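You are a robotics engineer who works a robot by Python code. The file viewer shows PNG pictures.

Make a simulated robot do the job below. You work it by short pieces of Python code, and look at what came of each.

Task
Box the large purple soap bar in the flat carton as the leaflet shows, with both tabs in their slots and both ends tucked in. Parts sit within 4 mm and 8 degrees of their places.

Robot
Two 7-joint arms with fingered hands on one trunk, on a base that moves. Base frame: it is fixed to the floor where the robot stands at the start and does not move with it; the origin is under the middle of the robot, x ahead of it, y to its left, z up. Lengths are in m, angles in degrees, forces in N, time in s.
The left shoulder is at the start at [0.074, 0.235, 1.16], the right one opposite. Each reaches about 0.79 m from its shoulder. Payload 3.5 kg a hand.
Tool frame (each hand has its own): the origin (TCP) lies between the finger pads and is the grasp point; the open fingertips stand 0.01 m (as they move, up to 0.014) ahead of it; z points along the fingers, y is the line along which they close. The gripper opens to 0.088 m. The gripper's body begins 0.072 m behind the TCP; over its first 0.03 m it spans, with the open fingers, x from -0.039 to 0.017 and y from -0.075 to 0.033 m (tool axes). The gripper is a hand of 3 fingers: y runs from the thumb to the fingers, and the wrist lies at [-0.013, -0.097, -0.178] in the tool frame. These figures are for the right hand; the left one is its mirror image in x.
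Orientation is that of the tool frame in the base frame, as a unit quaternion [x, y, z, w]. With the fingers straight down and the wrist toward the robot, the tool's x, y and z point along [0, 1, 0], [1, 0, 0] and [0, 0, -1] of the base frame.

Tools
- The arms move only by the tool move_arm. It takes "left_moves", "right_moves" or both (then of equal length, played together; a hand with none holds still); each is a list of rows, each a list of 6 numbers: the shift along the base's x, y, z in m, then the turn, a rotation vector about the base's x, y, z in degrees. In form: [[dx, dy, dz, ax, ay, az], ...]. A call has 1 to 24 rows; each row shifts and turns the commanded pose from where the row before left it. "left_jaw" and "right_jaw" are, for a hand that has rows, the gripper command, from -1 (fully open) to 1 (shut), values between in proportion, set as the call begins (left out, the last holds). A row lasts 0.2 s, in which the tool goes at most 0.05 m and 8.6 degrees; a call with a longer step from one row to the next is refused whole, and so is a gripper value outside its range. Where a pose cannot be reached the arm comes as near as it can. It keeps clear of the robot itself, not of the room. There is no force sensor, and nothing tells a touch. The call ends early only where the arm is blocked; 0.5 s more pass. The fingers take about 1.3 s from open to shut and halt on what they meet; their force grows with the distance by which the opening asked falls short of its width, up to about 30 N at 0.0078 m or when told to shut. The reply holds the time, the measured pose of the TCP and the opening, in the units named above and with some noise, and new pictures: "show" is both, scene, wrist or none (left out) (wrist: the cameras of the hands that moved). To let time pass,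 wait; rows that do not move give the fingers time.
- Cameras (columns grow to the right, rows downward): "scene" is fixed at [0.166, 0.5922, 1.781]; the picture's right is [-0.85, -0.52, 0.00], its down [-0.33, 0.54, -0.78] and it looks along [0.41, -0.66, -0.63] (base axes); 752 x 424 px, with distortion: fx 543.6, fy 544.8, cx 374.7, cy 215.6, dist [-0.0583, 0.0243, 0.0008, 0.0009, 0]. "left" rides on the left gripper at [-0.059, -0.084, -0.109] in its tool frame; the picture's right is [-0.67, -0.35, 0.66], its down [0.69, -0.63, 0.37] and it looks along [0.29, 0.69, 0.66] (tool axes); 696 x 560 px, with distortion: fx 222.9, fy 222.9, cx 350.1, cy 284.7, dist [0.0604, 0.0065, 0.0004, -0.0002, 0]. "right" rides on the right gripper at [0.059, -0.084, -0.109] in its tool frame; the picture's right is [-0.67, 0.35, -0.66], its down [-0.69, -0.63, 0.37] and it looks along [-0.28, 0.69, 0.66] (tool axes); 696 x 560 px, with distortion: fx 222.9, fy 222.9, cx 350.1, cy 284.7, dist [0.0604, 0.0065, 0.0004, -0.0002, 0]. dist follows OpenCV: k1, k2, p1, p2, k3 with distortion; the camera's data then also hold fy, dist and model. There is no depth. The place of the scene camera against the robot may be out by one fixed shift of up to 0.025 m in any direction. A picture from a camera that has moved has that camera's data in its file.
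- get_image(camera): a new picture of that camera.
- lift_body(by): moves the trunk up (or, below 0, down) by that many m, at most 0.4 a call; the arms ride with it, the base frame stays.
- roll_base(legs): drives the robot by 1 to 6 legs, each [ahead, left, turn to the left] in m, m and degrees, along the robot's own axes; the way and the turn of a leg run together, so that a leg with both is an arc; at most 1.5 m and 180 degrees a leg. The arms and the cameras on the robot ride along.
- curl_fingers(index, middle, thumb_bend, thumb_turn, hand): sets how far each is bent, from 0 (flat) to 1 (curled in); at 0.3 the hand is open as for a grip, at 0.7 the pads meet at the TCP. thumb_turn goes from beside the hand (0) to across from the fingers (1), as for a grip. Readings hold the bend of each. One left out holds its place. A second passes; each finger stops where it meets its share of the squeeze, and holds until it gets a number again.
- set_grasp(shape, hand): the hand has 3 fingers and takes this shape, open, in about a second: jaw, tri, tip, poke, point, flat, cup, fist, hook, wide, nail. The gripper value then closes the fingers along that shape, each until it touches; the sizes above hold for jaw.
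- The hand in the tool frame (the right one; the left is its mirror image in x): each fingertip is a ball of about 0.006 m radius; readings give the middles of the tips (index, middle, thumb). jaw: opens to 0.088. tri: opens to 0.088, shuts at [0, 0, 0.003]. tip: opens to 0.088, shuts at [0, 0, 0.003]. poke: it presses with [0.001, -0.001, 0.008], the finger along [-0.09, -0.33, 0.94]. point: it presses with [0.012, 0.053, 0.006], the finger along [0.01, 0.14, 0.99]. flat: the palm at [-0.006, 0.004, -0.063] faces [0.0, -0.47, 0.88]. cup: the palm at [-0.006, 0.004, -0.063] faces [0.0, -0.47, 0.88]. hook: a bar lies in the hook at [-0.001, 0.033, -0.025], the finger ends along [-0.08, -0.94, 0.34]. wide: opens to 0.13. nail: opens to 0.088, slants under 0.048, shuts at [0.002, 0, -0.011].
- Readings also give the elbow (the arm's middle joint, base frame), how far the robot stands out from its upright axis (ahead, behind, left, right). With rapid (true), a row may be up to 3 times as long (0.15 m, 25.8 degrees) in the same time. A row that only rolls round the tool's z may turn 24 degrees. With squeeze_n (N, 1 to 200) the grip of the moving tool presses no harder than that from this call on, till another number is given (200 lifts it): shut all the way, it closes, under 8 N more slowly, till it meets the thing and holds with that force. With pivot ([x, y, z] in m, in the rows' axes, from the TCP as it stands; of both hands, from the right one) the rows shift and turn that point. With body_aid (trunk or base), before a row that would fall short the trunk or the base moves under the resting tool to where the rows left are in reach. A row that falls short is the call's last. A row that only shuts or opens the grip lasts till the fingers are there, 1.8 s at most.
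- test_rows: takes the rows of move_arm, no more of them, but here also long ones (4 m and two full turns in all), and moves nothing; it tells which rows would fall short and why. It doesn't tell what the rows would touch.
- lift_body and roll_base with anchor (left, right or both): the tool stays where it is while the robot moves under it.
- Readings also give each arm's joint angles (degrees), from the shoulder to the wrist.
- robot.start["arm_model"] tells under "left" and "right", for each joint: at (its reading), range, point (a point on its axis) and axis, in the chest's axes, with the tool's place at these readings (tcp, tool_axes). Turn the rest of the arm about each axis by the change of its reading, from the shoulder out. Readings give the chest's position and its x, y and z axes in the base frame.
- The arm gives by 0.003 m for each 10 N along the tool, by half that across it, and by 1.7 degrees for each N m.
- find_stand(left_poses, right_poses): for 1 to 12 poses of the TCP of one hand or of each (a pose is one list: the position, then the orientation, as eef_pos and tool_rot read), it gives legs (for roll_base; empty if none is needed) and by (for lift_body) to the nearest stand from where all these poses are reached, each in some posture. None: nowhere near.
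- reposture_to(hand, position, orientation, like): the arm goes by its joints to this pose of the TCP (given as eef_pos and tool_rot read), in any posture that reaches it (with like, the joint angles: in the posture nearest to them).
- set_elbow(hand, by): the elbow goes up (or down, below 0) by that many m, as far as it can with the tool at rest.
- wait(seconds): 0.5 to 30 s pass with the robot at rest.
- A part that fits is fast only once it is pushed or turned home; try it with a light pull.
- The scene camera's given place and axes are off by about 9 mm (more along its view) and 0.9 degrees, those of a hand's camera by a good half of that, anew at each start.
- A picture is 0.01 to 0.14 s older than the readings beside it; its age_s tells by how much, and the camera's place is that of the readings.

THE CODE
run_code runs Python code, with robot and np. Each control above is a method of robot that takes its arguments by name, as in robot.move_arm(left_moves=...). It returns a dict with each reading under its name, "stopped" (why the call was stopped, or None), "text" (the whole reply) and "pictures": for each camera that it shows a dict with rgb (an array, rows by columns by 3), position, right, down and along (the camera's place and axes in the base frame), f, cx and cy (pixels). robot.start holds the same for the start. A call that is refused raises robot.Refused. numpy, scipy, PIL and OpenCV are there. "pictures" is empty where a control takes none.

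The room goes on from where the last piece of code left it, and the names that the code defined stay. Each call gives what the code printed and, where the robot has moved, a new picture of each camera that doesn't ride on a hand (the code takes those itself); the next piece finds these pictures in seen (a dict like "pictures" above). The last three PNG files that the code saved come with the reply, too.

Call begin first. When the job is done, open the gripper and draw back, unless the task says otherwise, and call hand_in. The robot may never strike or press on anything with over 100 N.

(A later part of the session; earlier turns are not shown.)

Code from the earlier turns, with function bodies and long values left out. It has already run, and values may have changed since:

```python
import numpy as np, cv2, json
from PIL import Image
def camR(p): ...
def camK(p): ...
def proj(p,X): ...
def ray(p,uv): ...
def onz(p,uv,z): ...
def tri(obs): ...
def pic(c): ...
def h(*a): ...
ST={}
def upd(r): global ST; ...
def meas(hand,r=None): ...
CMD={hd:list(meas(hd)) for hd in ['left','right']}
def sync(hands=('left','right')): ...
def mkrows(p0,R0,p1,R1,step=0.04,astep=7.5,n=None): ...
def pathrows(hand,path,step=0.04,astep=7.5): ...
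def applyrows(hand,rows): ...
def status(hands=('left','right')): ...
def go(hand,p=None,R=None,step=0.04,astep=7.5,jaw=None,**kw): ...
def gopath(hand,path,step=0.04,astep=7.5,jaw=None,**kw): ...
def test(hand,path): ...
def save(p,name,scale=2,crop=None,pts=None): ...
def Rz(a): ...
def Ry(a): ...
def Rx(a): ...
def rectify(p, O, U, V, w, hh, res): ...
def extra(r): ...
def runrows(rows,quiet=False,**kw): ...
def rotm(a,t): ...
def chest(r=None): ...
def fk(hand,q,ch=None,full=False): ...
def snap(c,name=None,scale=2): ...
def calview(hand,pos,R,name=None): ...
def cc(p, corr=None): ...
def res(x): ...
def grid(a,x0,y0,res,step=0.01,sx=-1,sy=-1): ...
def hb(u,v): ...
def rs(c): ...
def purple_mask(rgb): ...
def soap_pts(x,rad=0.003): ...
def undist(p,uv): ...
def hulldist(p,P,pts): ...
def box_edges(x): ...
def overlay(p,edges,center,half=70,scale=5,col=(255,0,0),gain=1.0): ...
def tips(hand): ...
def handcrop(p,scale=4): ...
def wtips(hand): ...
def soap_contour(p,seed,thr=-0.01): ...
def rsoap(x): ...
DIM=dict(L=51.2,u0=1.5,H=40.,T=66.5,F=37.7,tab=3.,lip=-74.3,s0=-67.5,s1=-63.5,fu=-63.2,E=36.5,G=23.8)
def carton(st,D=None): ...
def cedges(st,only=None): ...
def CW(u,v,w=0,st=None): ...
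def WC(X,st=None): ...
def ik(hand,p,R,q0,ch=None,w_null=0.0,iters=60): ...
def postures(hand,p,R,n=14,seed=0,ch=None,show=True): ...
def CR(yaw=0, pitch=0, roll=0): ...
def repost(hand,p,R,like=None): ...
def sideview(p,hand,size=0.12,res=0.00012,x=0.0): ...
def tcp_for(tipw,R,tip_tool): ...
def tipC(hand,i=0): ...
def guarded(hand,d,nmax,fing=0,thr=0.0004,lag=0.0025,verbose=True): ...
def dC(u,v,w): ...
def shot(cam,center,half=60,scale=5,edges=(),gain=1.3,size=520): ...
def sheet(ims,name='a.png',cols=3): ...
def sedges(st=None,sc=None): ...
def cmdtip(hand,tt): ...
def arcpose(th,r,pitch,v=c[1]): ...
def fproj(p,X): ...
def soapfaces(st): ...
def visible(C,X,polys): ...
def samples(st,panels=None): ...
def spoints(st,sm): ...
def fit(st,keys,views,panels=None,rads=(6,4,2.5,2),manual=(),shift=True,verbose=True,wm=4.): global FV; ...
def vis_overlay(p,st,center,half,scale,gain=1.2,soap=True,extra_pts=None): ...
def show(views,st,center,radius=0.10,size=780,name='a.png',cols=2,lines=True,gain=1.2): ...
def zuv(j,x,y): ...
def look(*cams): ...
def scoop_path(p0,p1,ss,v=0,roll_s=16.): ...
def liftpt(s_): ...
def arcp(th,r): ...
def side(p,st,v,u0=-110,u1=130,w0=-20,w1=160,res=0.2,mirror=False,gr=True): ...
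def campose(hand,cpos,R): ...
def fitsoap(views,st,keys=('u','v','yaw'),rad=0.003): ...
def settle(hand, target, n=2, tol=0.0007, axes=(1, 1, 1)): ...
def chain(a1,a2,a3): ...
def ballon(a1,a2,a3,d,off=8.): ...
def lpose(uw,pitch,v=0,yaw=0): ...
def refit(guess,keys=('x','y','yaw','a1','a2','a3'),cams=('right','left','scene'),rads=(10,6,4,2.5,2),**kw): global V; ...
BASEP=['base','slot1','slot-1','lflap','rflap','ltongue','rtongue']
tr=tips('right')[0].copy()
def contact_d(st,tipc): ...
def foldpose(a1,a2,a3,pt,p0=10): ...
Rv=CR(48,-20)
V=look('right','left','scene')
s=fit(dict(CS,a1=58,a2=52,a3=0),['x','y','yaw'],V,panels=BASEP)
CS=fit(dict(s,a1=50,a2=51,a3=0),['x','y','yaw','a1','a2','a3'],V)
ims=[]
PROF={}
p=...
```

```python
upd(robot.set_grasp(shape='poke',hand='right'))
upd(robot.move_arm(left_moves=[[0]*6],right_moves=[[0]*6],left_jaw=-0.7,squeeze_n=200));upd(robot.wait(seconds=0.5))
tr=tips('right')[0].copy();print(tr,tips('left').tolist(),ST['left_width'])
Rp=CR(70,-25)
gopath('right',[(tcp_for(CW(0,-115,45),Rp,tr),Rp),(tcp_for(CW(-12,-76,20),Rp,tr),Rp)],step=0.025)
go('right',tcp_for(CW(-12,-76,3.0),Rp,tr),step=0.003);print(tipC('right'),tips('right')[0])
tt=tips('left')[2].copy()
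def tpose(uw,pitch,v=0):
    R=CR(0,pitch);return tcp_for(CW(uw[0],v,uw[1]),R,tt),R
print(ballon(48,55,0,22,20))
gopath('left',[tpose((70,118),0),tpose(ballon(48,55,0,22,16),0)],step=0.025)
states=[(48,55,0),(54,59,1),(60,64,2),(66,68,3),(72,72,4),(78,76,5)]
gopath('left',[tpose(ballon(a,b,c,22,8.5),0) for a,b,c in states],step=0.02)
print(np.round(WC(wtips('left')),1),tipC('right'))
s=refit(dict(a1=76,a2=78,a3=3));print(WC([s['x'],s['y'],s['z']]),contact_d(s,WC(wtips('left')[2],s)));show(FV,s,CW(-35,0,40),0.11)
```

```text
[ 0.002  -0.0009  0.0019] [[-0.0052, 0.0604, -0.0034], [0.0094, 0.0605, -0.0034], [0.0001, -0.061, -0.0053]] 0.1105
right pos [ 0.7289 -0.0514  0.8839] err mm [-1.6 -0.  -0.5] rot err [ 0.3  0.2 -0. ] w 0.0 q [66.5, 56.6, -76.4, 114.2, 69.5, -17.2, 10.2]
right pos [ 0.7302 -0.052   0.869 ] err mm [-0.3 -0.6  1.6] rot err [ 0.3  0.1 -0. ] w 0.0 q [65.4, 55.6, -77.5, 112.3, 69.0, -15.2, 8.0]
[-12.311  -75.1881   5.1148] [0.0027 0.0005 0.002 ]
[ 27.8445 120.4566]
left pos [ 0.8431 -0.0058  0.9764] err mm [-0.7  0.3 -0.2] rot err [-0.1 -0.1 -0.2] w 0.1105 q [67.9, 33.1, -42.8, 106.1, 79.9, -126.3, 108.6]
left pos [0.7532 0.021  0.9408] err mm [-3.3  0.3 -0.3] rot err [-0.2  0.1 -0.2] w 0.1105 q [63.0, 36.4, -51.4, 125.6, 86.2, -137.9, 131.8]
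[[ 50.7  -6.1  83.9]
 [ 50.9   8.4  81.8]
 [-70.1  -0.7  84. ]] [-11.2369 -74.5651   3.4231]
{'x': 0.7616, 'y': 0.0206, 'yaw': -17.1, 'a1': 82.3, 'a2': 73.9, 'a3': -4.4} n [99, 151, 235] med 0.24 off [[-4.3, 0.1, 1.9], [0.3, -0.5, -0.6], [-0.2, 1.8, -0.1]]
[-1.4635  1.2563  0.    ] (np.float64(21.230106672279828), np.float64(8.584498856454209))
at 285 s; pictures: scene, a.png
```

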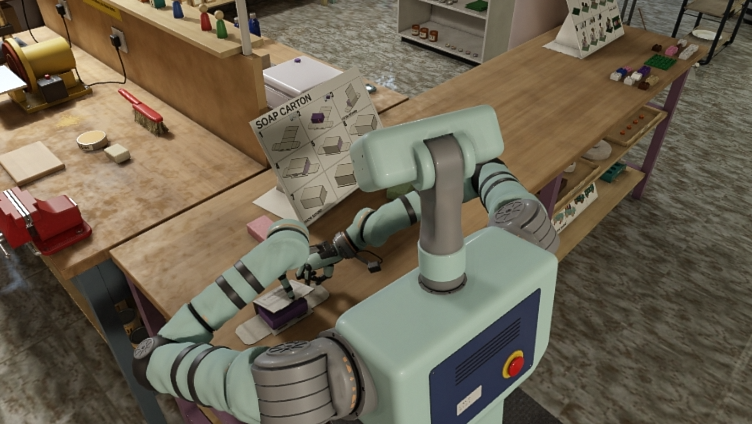

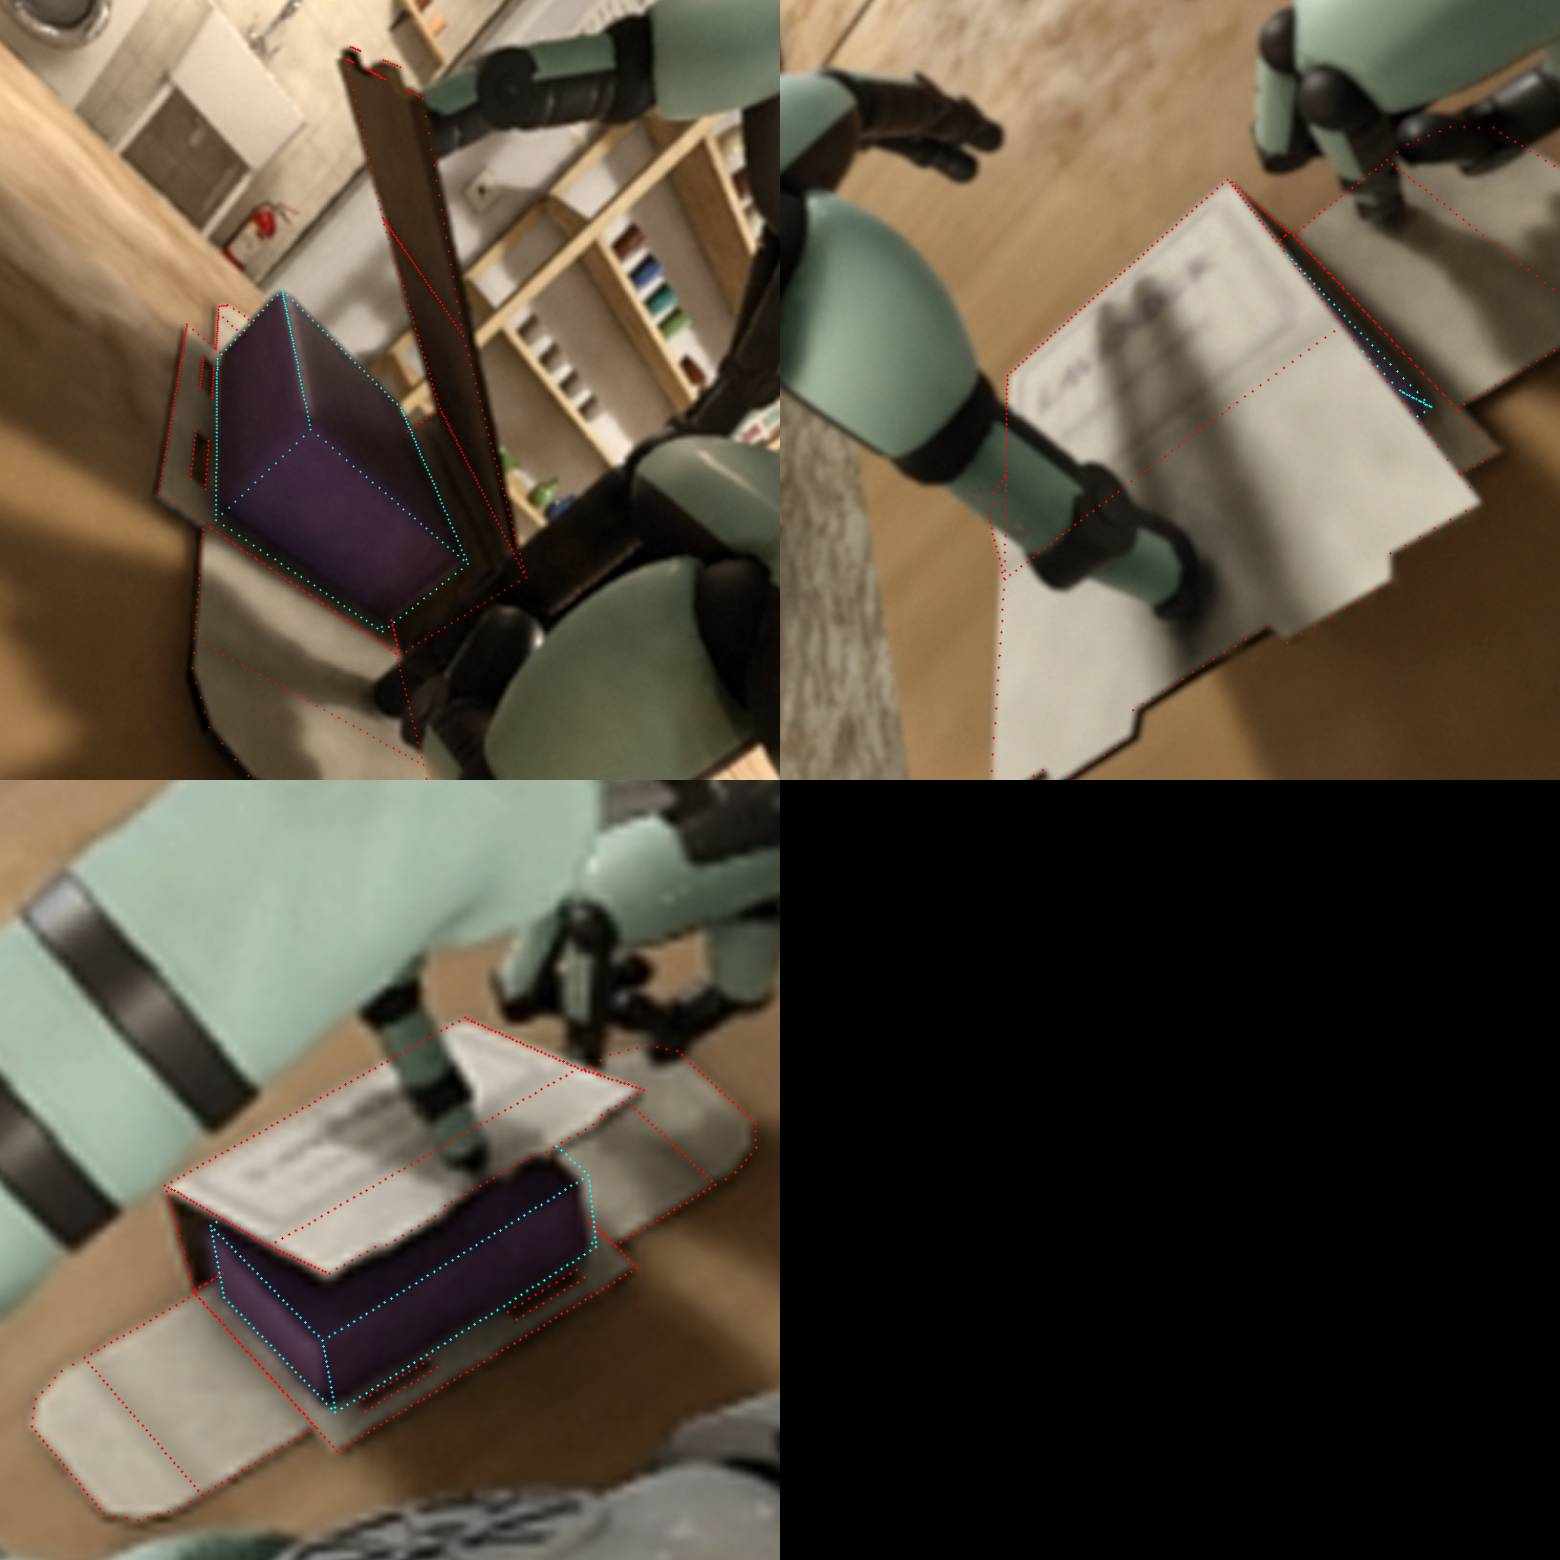

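```python
CS=dict(s)
states=[(84,80,1,22,0),(87,86,2,23,1),(89,92,3,24,2),(90,98,5,25,3),(90,98.5,12,26,4),(90,98.5,20,27,4)]
gopath('left',[tpose(ballon(a,b,c,d,8.5),pt) for a,b,c,d,pt in states],step=0.02)
print(np.round(WC(wtips('left')),1),tipC('right'))
s=refit(dict(a1=90,a2=98,a3=20));print(WC([s['x'],s['y'],s['z']]),contact_d(s,WC(wtips('left')[2],s)));show(FV,s,CW(-40,0,20),0.09)
Image.fromarray(side(FV[0],s,-51,u0=-120,u1=30,w0=-15,w1=75,res=0.125)).save('b.png')
```

```text
left pos [0.7297 0.0303 0.8813] err mm [-1.7  0.5  3.8] rot err [-0.3  0.4 -0. ] w 0.1105 q [54.6, 35.2, -54.5, 125.5, 77.3, -132.4, 127.9]
[[ 27.3  -5.2  19.9]
 [ 27.2   9.2  17.8]
 [-95.4  -0.1  28. ]] [ -9.3751 -76.1562   5.0231]
{'x': 0.7624, 'y': 0.0194, 'yaw': -17.1, 'a1': 98.7, 'a2': 87.4, 'a3': 14.9} n [121, 141, 129] med 0.23 off [[-2.9, -0.5, 1.3], [0.6, 0.1, -0.1], [-0.2, 0.3, -0.2]]
[ 1.0491 -0.9124  0.    ] (np.float64(25.635768163792772), np.float64(5.04660943899737))
at 286 s; pictures: scene, a.png, b.png
```

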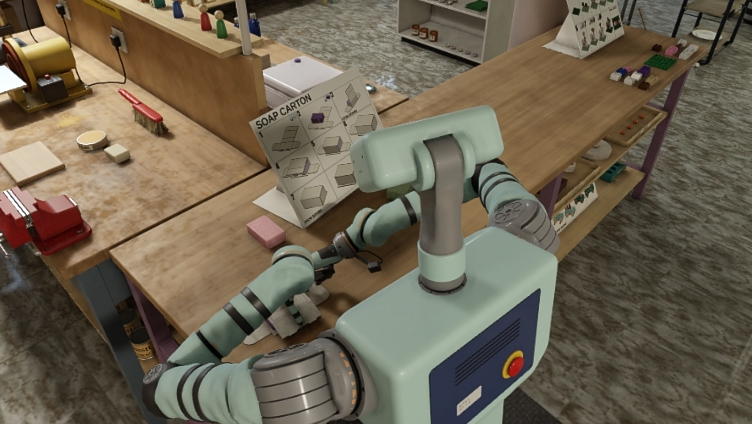

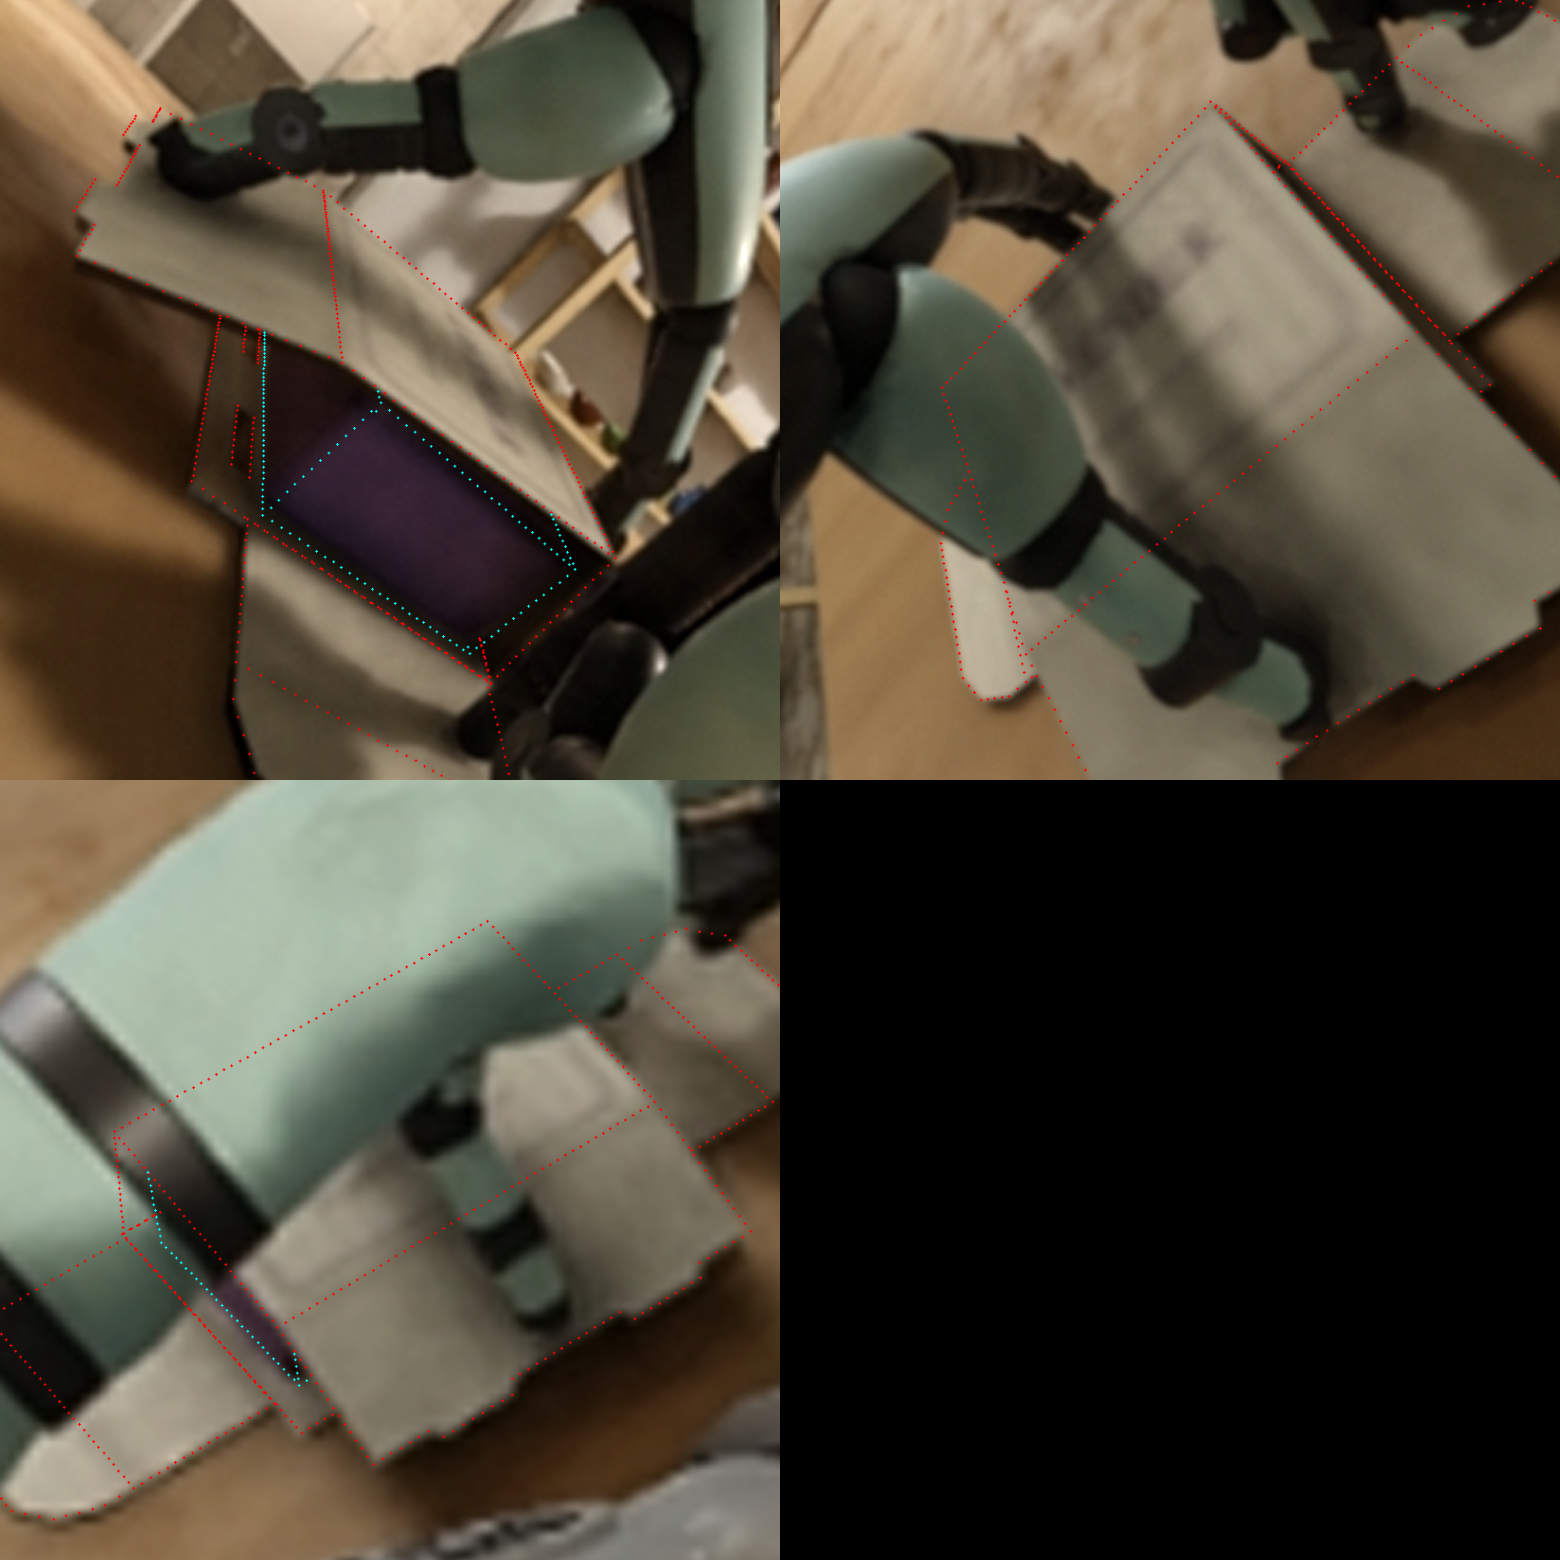

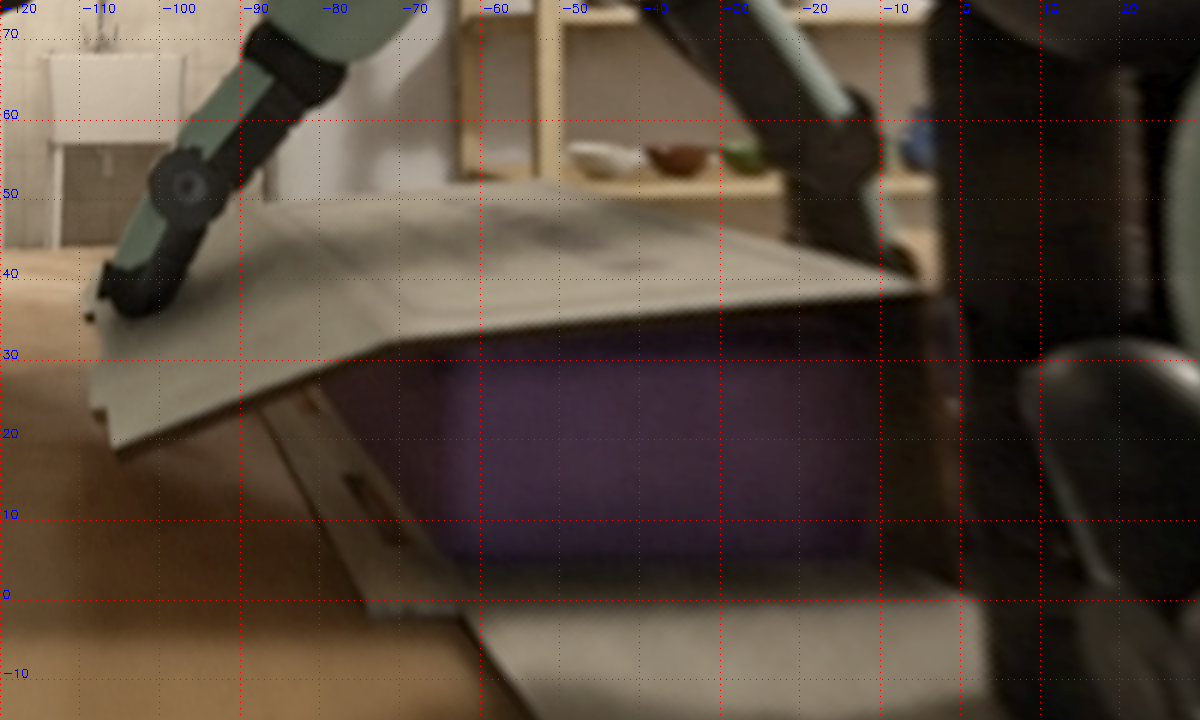

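```python
CS=dict(s)
def wideY(j): return 0.0325*(1-j)+0.0058
def wideZ(j): return float(np.interp(j,[-1,-0.7,-0.55,-0.45,-0.3,0],[-0.0125,-0.0053,-0.001,0.0003,0.002,0.003]))
def thumbto(uw,pitch,j,n=2):
    R=CR(0,pitch);p=tcp_for(CW(uw[0],0,uw[1]),R,np.array([0,-wideY(j),wideZ(j)]))
    rows=mkrows(*CMD['left'],p,R,step=0.004,astep=3,n=n)
    runrows({'left':rows},quiet=True,left_jaw=j)
    print('tips',np.round(WC(wtips('left')),1).tolist(),'w',ST['left_width'],'lag',np.round(WC(CMD['left'][0])-WC(meas('left')[0]),1))
SI=[]
def sidecheck(guess,keys=('x','y','yaw','a1','a2','a3')):
    s=refit(guess,keys);c=chain(s['a1'],s['a2'],s['a3']);t=(c[3]-c[2])/DIM['F']
    print('   hinge3',np.round(c[2],1),'tab',np.round(c[3]+3*t,1),'shift',np.round(WC([s['x'],s['y'],s['z']]),1),'d,off',np.round(contact_d(s,WC(wtips('left')[2],s)),1))
    SI.append(side(FV[0],s,-51,u0=-110,u1=20,w0=-10,w1=60,res=0.165));return s
thumbto((-97.5,21.5),1,-0.7)
thumbto((-95.9,17.5),0,-0.7)
s=sidecheck(dict(a1=99,a2=87,a3=32))
thumbto((-93,14.5),-2,-0.57)
thumbto((-91,13.5),-4,-0.45)
s=sidecheck(dict(a1=97,a2=89,a3=45))
sheet(SI,'b.png',2);show(FV,s,CW(-40,0,20),0.09)
```

```text
tips [[22.7, -4.9, 20.1], [22.8, 9.6, 18.0], [-100.2, 0.7, 22.0]] w 0.1106 lag [ 1.2 -0.5 -1.1]
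tips [[23.6, -3.3, 17.0], [23.7, 11.2, 15.0], [-98.1, 1.6, 17.8]] w 0.1108 lag [ 2.  -1.9  0.1]
{'x': 0.7624, 'y': 0.0196, 'yaw': -17.2, 'a1': 98.9, 'a2': 87.2, 'a3': 26.5} n [104, 122, 87] med 0.23 off [[-2.8, -0.4, 1.5], [0.3, 0.1, -1.4], [-0.1, 0.2, -0.2]]
   hinge3 [-70.8  32.5] tab [-105.1   10.6] shift [0.  0.3 0. ] d,off [30.9  2.4]
tips [[18.7, -5.4, 18.7], [20.1, 8.5, 19.9], [-95.7, 0.8, 17.3]] w 0.1078 lag [ 1.2  0.3 -1. ]
tips [[14.5, -5.0, 22.1], [16.3, 10.0, 21.2], [-93.8, -0.1, 15.7]] w 0.1014 lag [ 1.  -0.6 -0.1]
{'x': 0.7629, 'y': 0.0188, 'yaw': -17.8, 'a1': 92.5, 'a2': 93.7, 'a3': 31.1} n [112, 134, 66] med 0.24 off [[-2.9, -0.5, 1.4], [0.5, 0.3, -0.9], [-0.2, 0.1, -0.1]]
   hinge3 [-66.4  32.8] tab [-98.8   8.2] shift [ 0.7 -0.4  0. ] d,off [32.7  3.3]
at 290 s; pictures: scene, b.png, a.png
```

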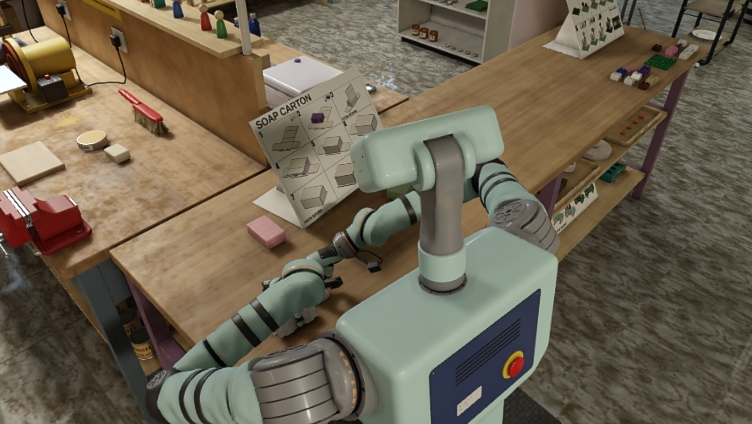

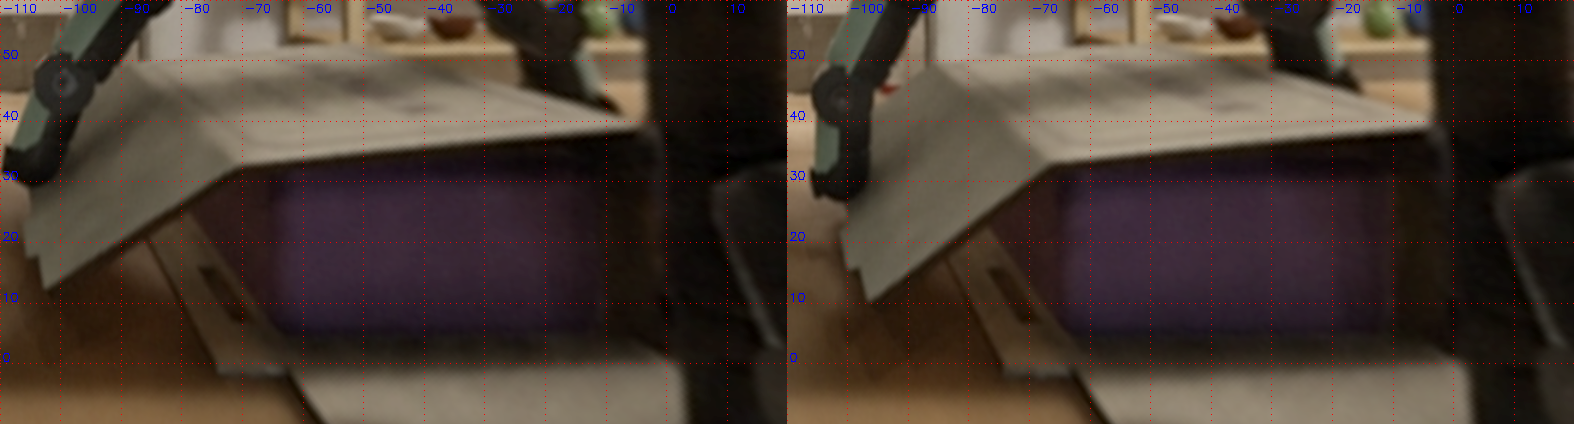

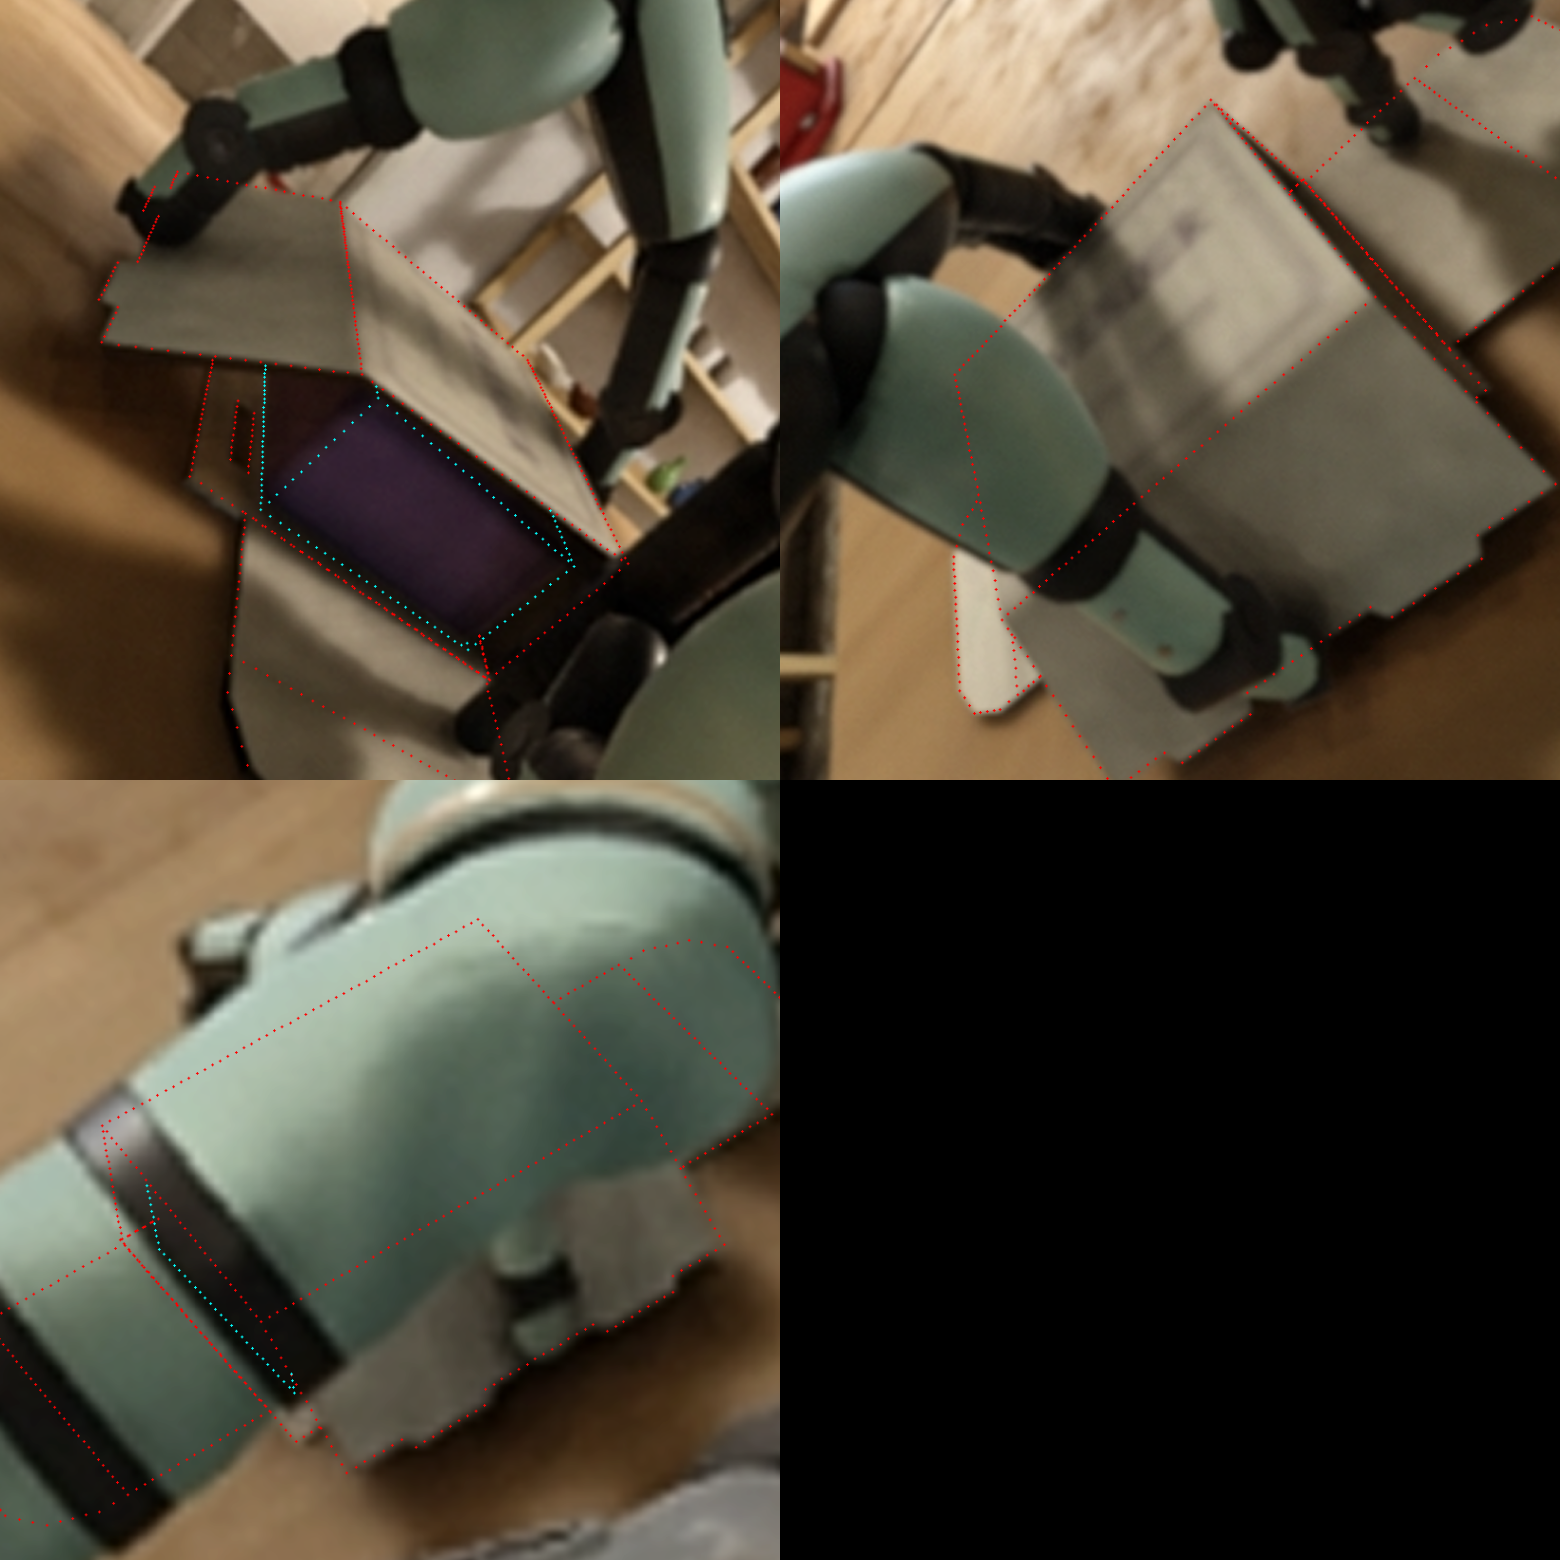

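```python
import inspect
status()
print(s, CS)
```

```text
left pos [0.725  0.0315 0.8799] err mm [-0.8  0.9  0.1] rot err [-0.1  0.5 -0.2] w 0.1014 q [52.6, 34.9, -58.1, 129.7, 67.4, -134.4, 130.3]
right pos [ 0.7306 -0.052   0.8701] err mm [ 0.1 -0.6  2.7] rot err [ 0.2  0.1 -0.2] w 0.0 q [65.6, 55.5, -77.6, 112.1, 69.1, -15.0, 7.9]
{'x': 0.7628891833288627, 'y': 0.01877693754425513, 'z': 0.8623, 'yaw': -17.84513547500348, 'a1': 92.49009508494075, 'a2': 93.66083215451526, 'a3': 31.051294565713096, 'l1': 0, 'l2': 0, 'r1': 0, 'r2': 0} {'x': 0.7623539769505909, 'y': 0.019390926626414295, 'z': 0.8623, 'yaw': -17.126743969093326, 'a1': 98.71819444984277, 'a2': 87.39537915488516, 'a3': 14.935014436522563, 'l1': 0, 'l2': 0, 'r1': 0, 'r2': 0}
at 290 s; pictures: none, as the robot has not moved
```

```python
V=look('right','left','scene')
show(V,s,CW(-50,0,20),radius=0.09,name='a.png',lines=False)
save(V[2],'b.png',2)
print(s)
```

```text
{'x': 0.7628891833288627, 'y': 0.01877693754425513, 'z': 0.8623, 'yaw': -17.84513547500348, 'a1': 92.49009508494075, 'a2': 93.66083215451526, 'a3': 31.051294565713096, 'l1': 0, 'l2': 0, 'r1': 0, 'r2': 0}
at 290 s; pictures: a.png, b.png
```

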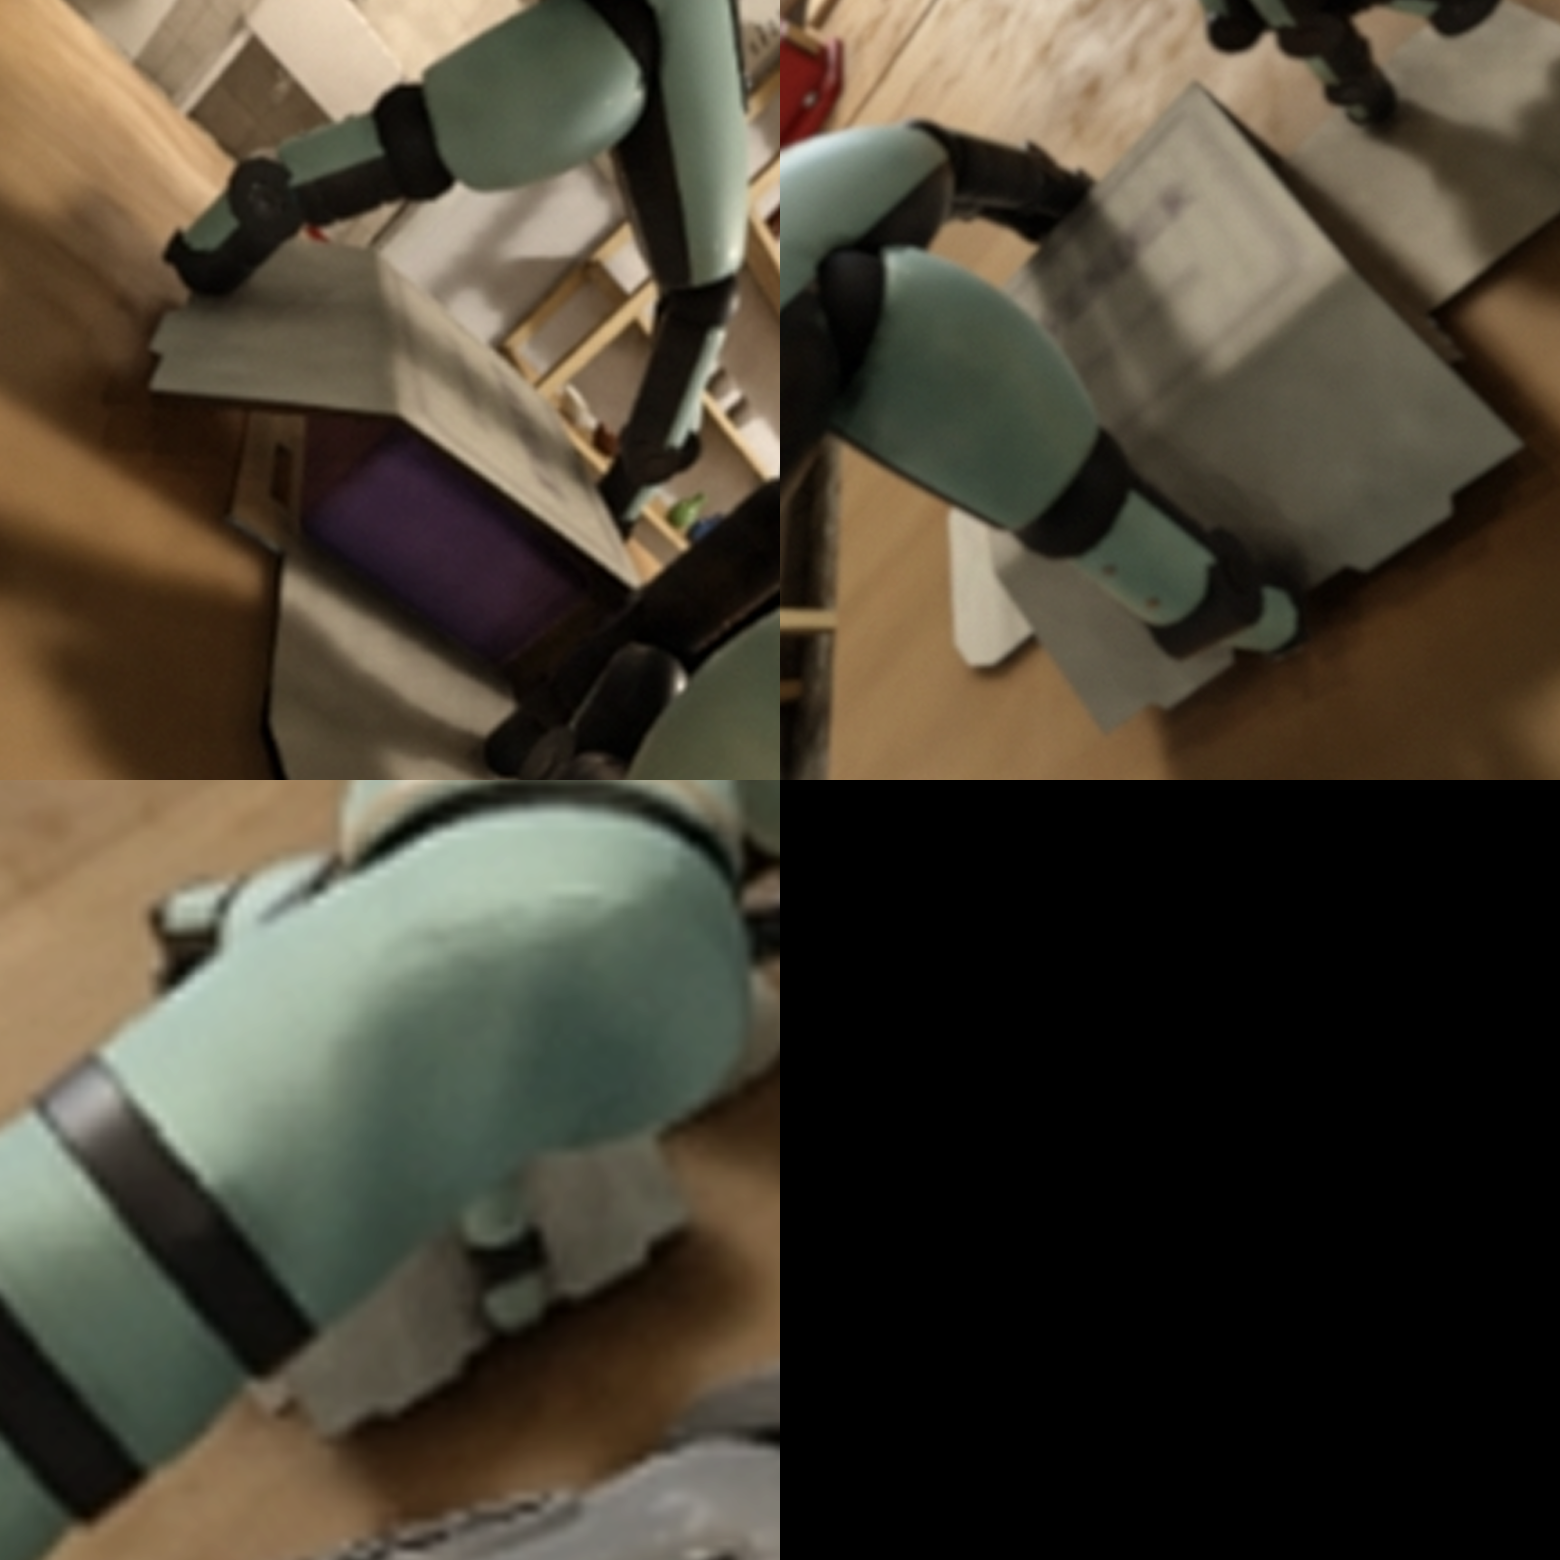

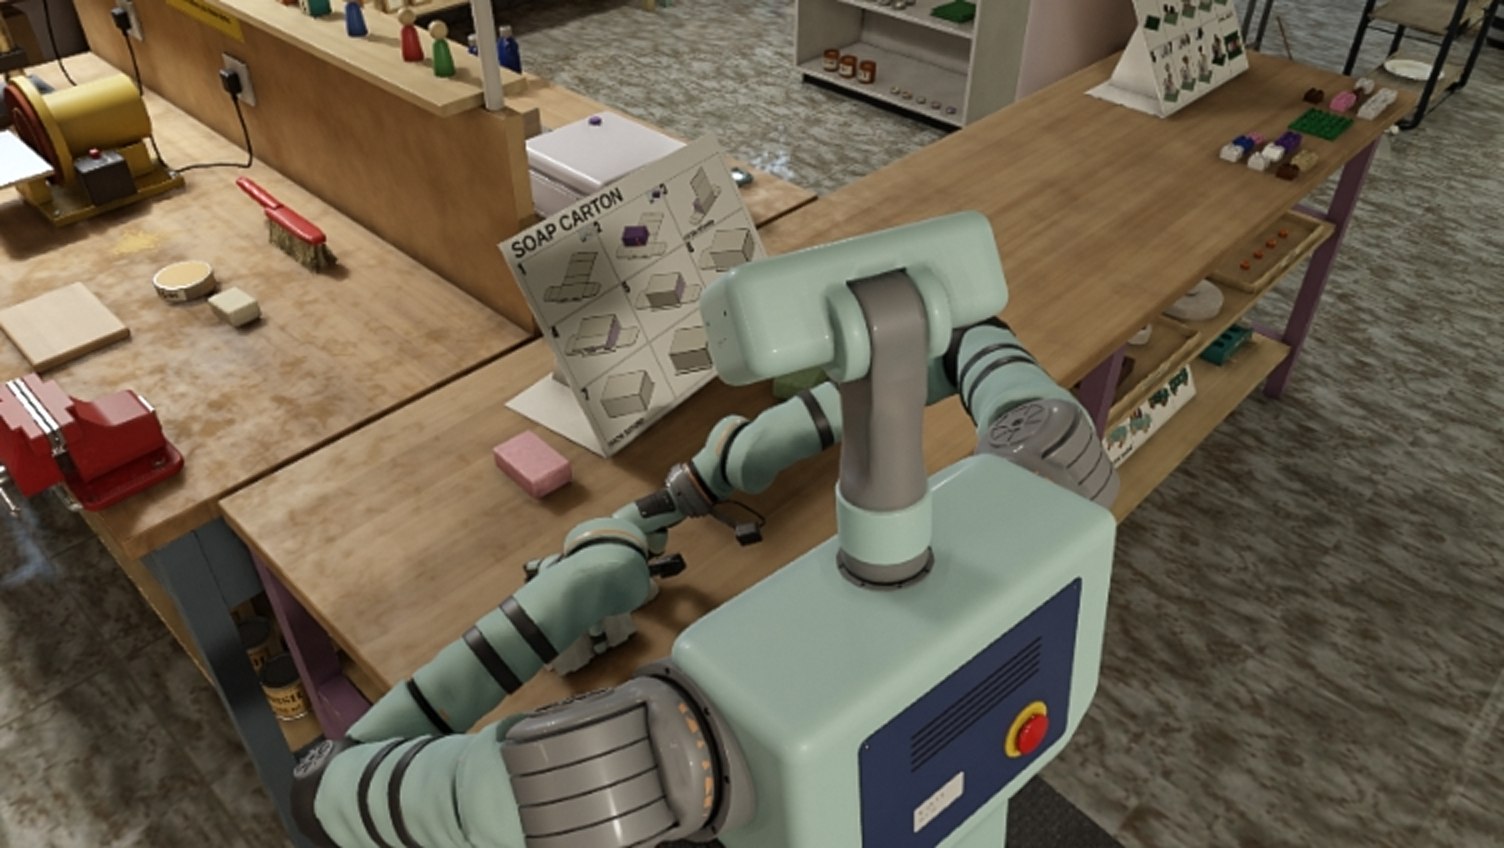

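```python
SI=[]
thumbto((-90.5,14.5),-4,-0.38)
s=sidecheck(dict(s,a3=37))
thumbto((-87,14),-5,-0.3)
s=sidecheck(dict(s,a3=43))
sheet(SI,'a.png',2)
show(FV[:2],s,CW(-60,0,20),radius=0.08,name='b.png',lines=False)
```

```text
tips [[12.9, -3.5, 23.4], [11.9, 11.0, 21.8], [-90.6, 2.2, 16.4]] w 0.0953 lag [-0.3 -2.1 -0.6]
{'x': 0.7631, 'y': 0.0191, 'yaw': -17.8, 'a1': 93.0, 'a2': 92.9, 'a3': 34.2} n [118, 135, 64] med 0.23 off [[-2.7, -0.1, 1.5], [0.4, -0.0, 0.9], [-0.1, 0.2, -0.2]]
   hinge3 [-66.7  33.1] tab [-97.8   6.8] shift [ 0.8 -0.1  0. ] d,off [29.6  3.2]
tips [[10.2, -5.0, 23.2], [10.9, 10.3, 21.8], [-91.0, 1.0, 14.9]] w 0.0946 lag [ 0.9 -0.9  1. ]
{'x': 0.7621, 'y': 0.0179, 'yaw': -18.3, 'a1': 93.9, 'a2': 91.8, 'a3': 35.8} n [143, 146, 60] med 0.2 off [[-1.9, -0.3, -0.1], [0.6, 0.2, -1.0], [-0.1, 0.0, -0.1]]
   hinge3 [-67.4  33.3] tab [-97.8   6.4] shift [ 0.2 -1.5  0. ] d,off [30.1  2. ]
at 292 s; pictures: scene, a.png, b.png
```

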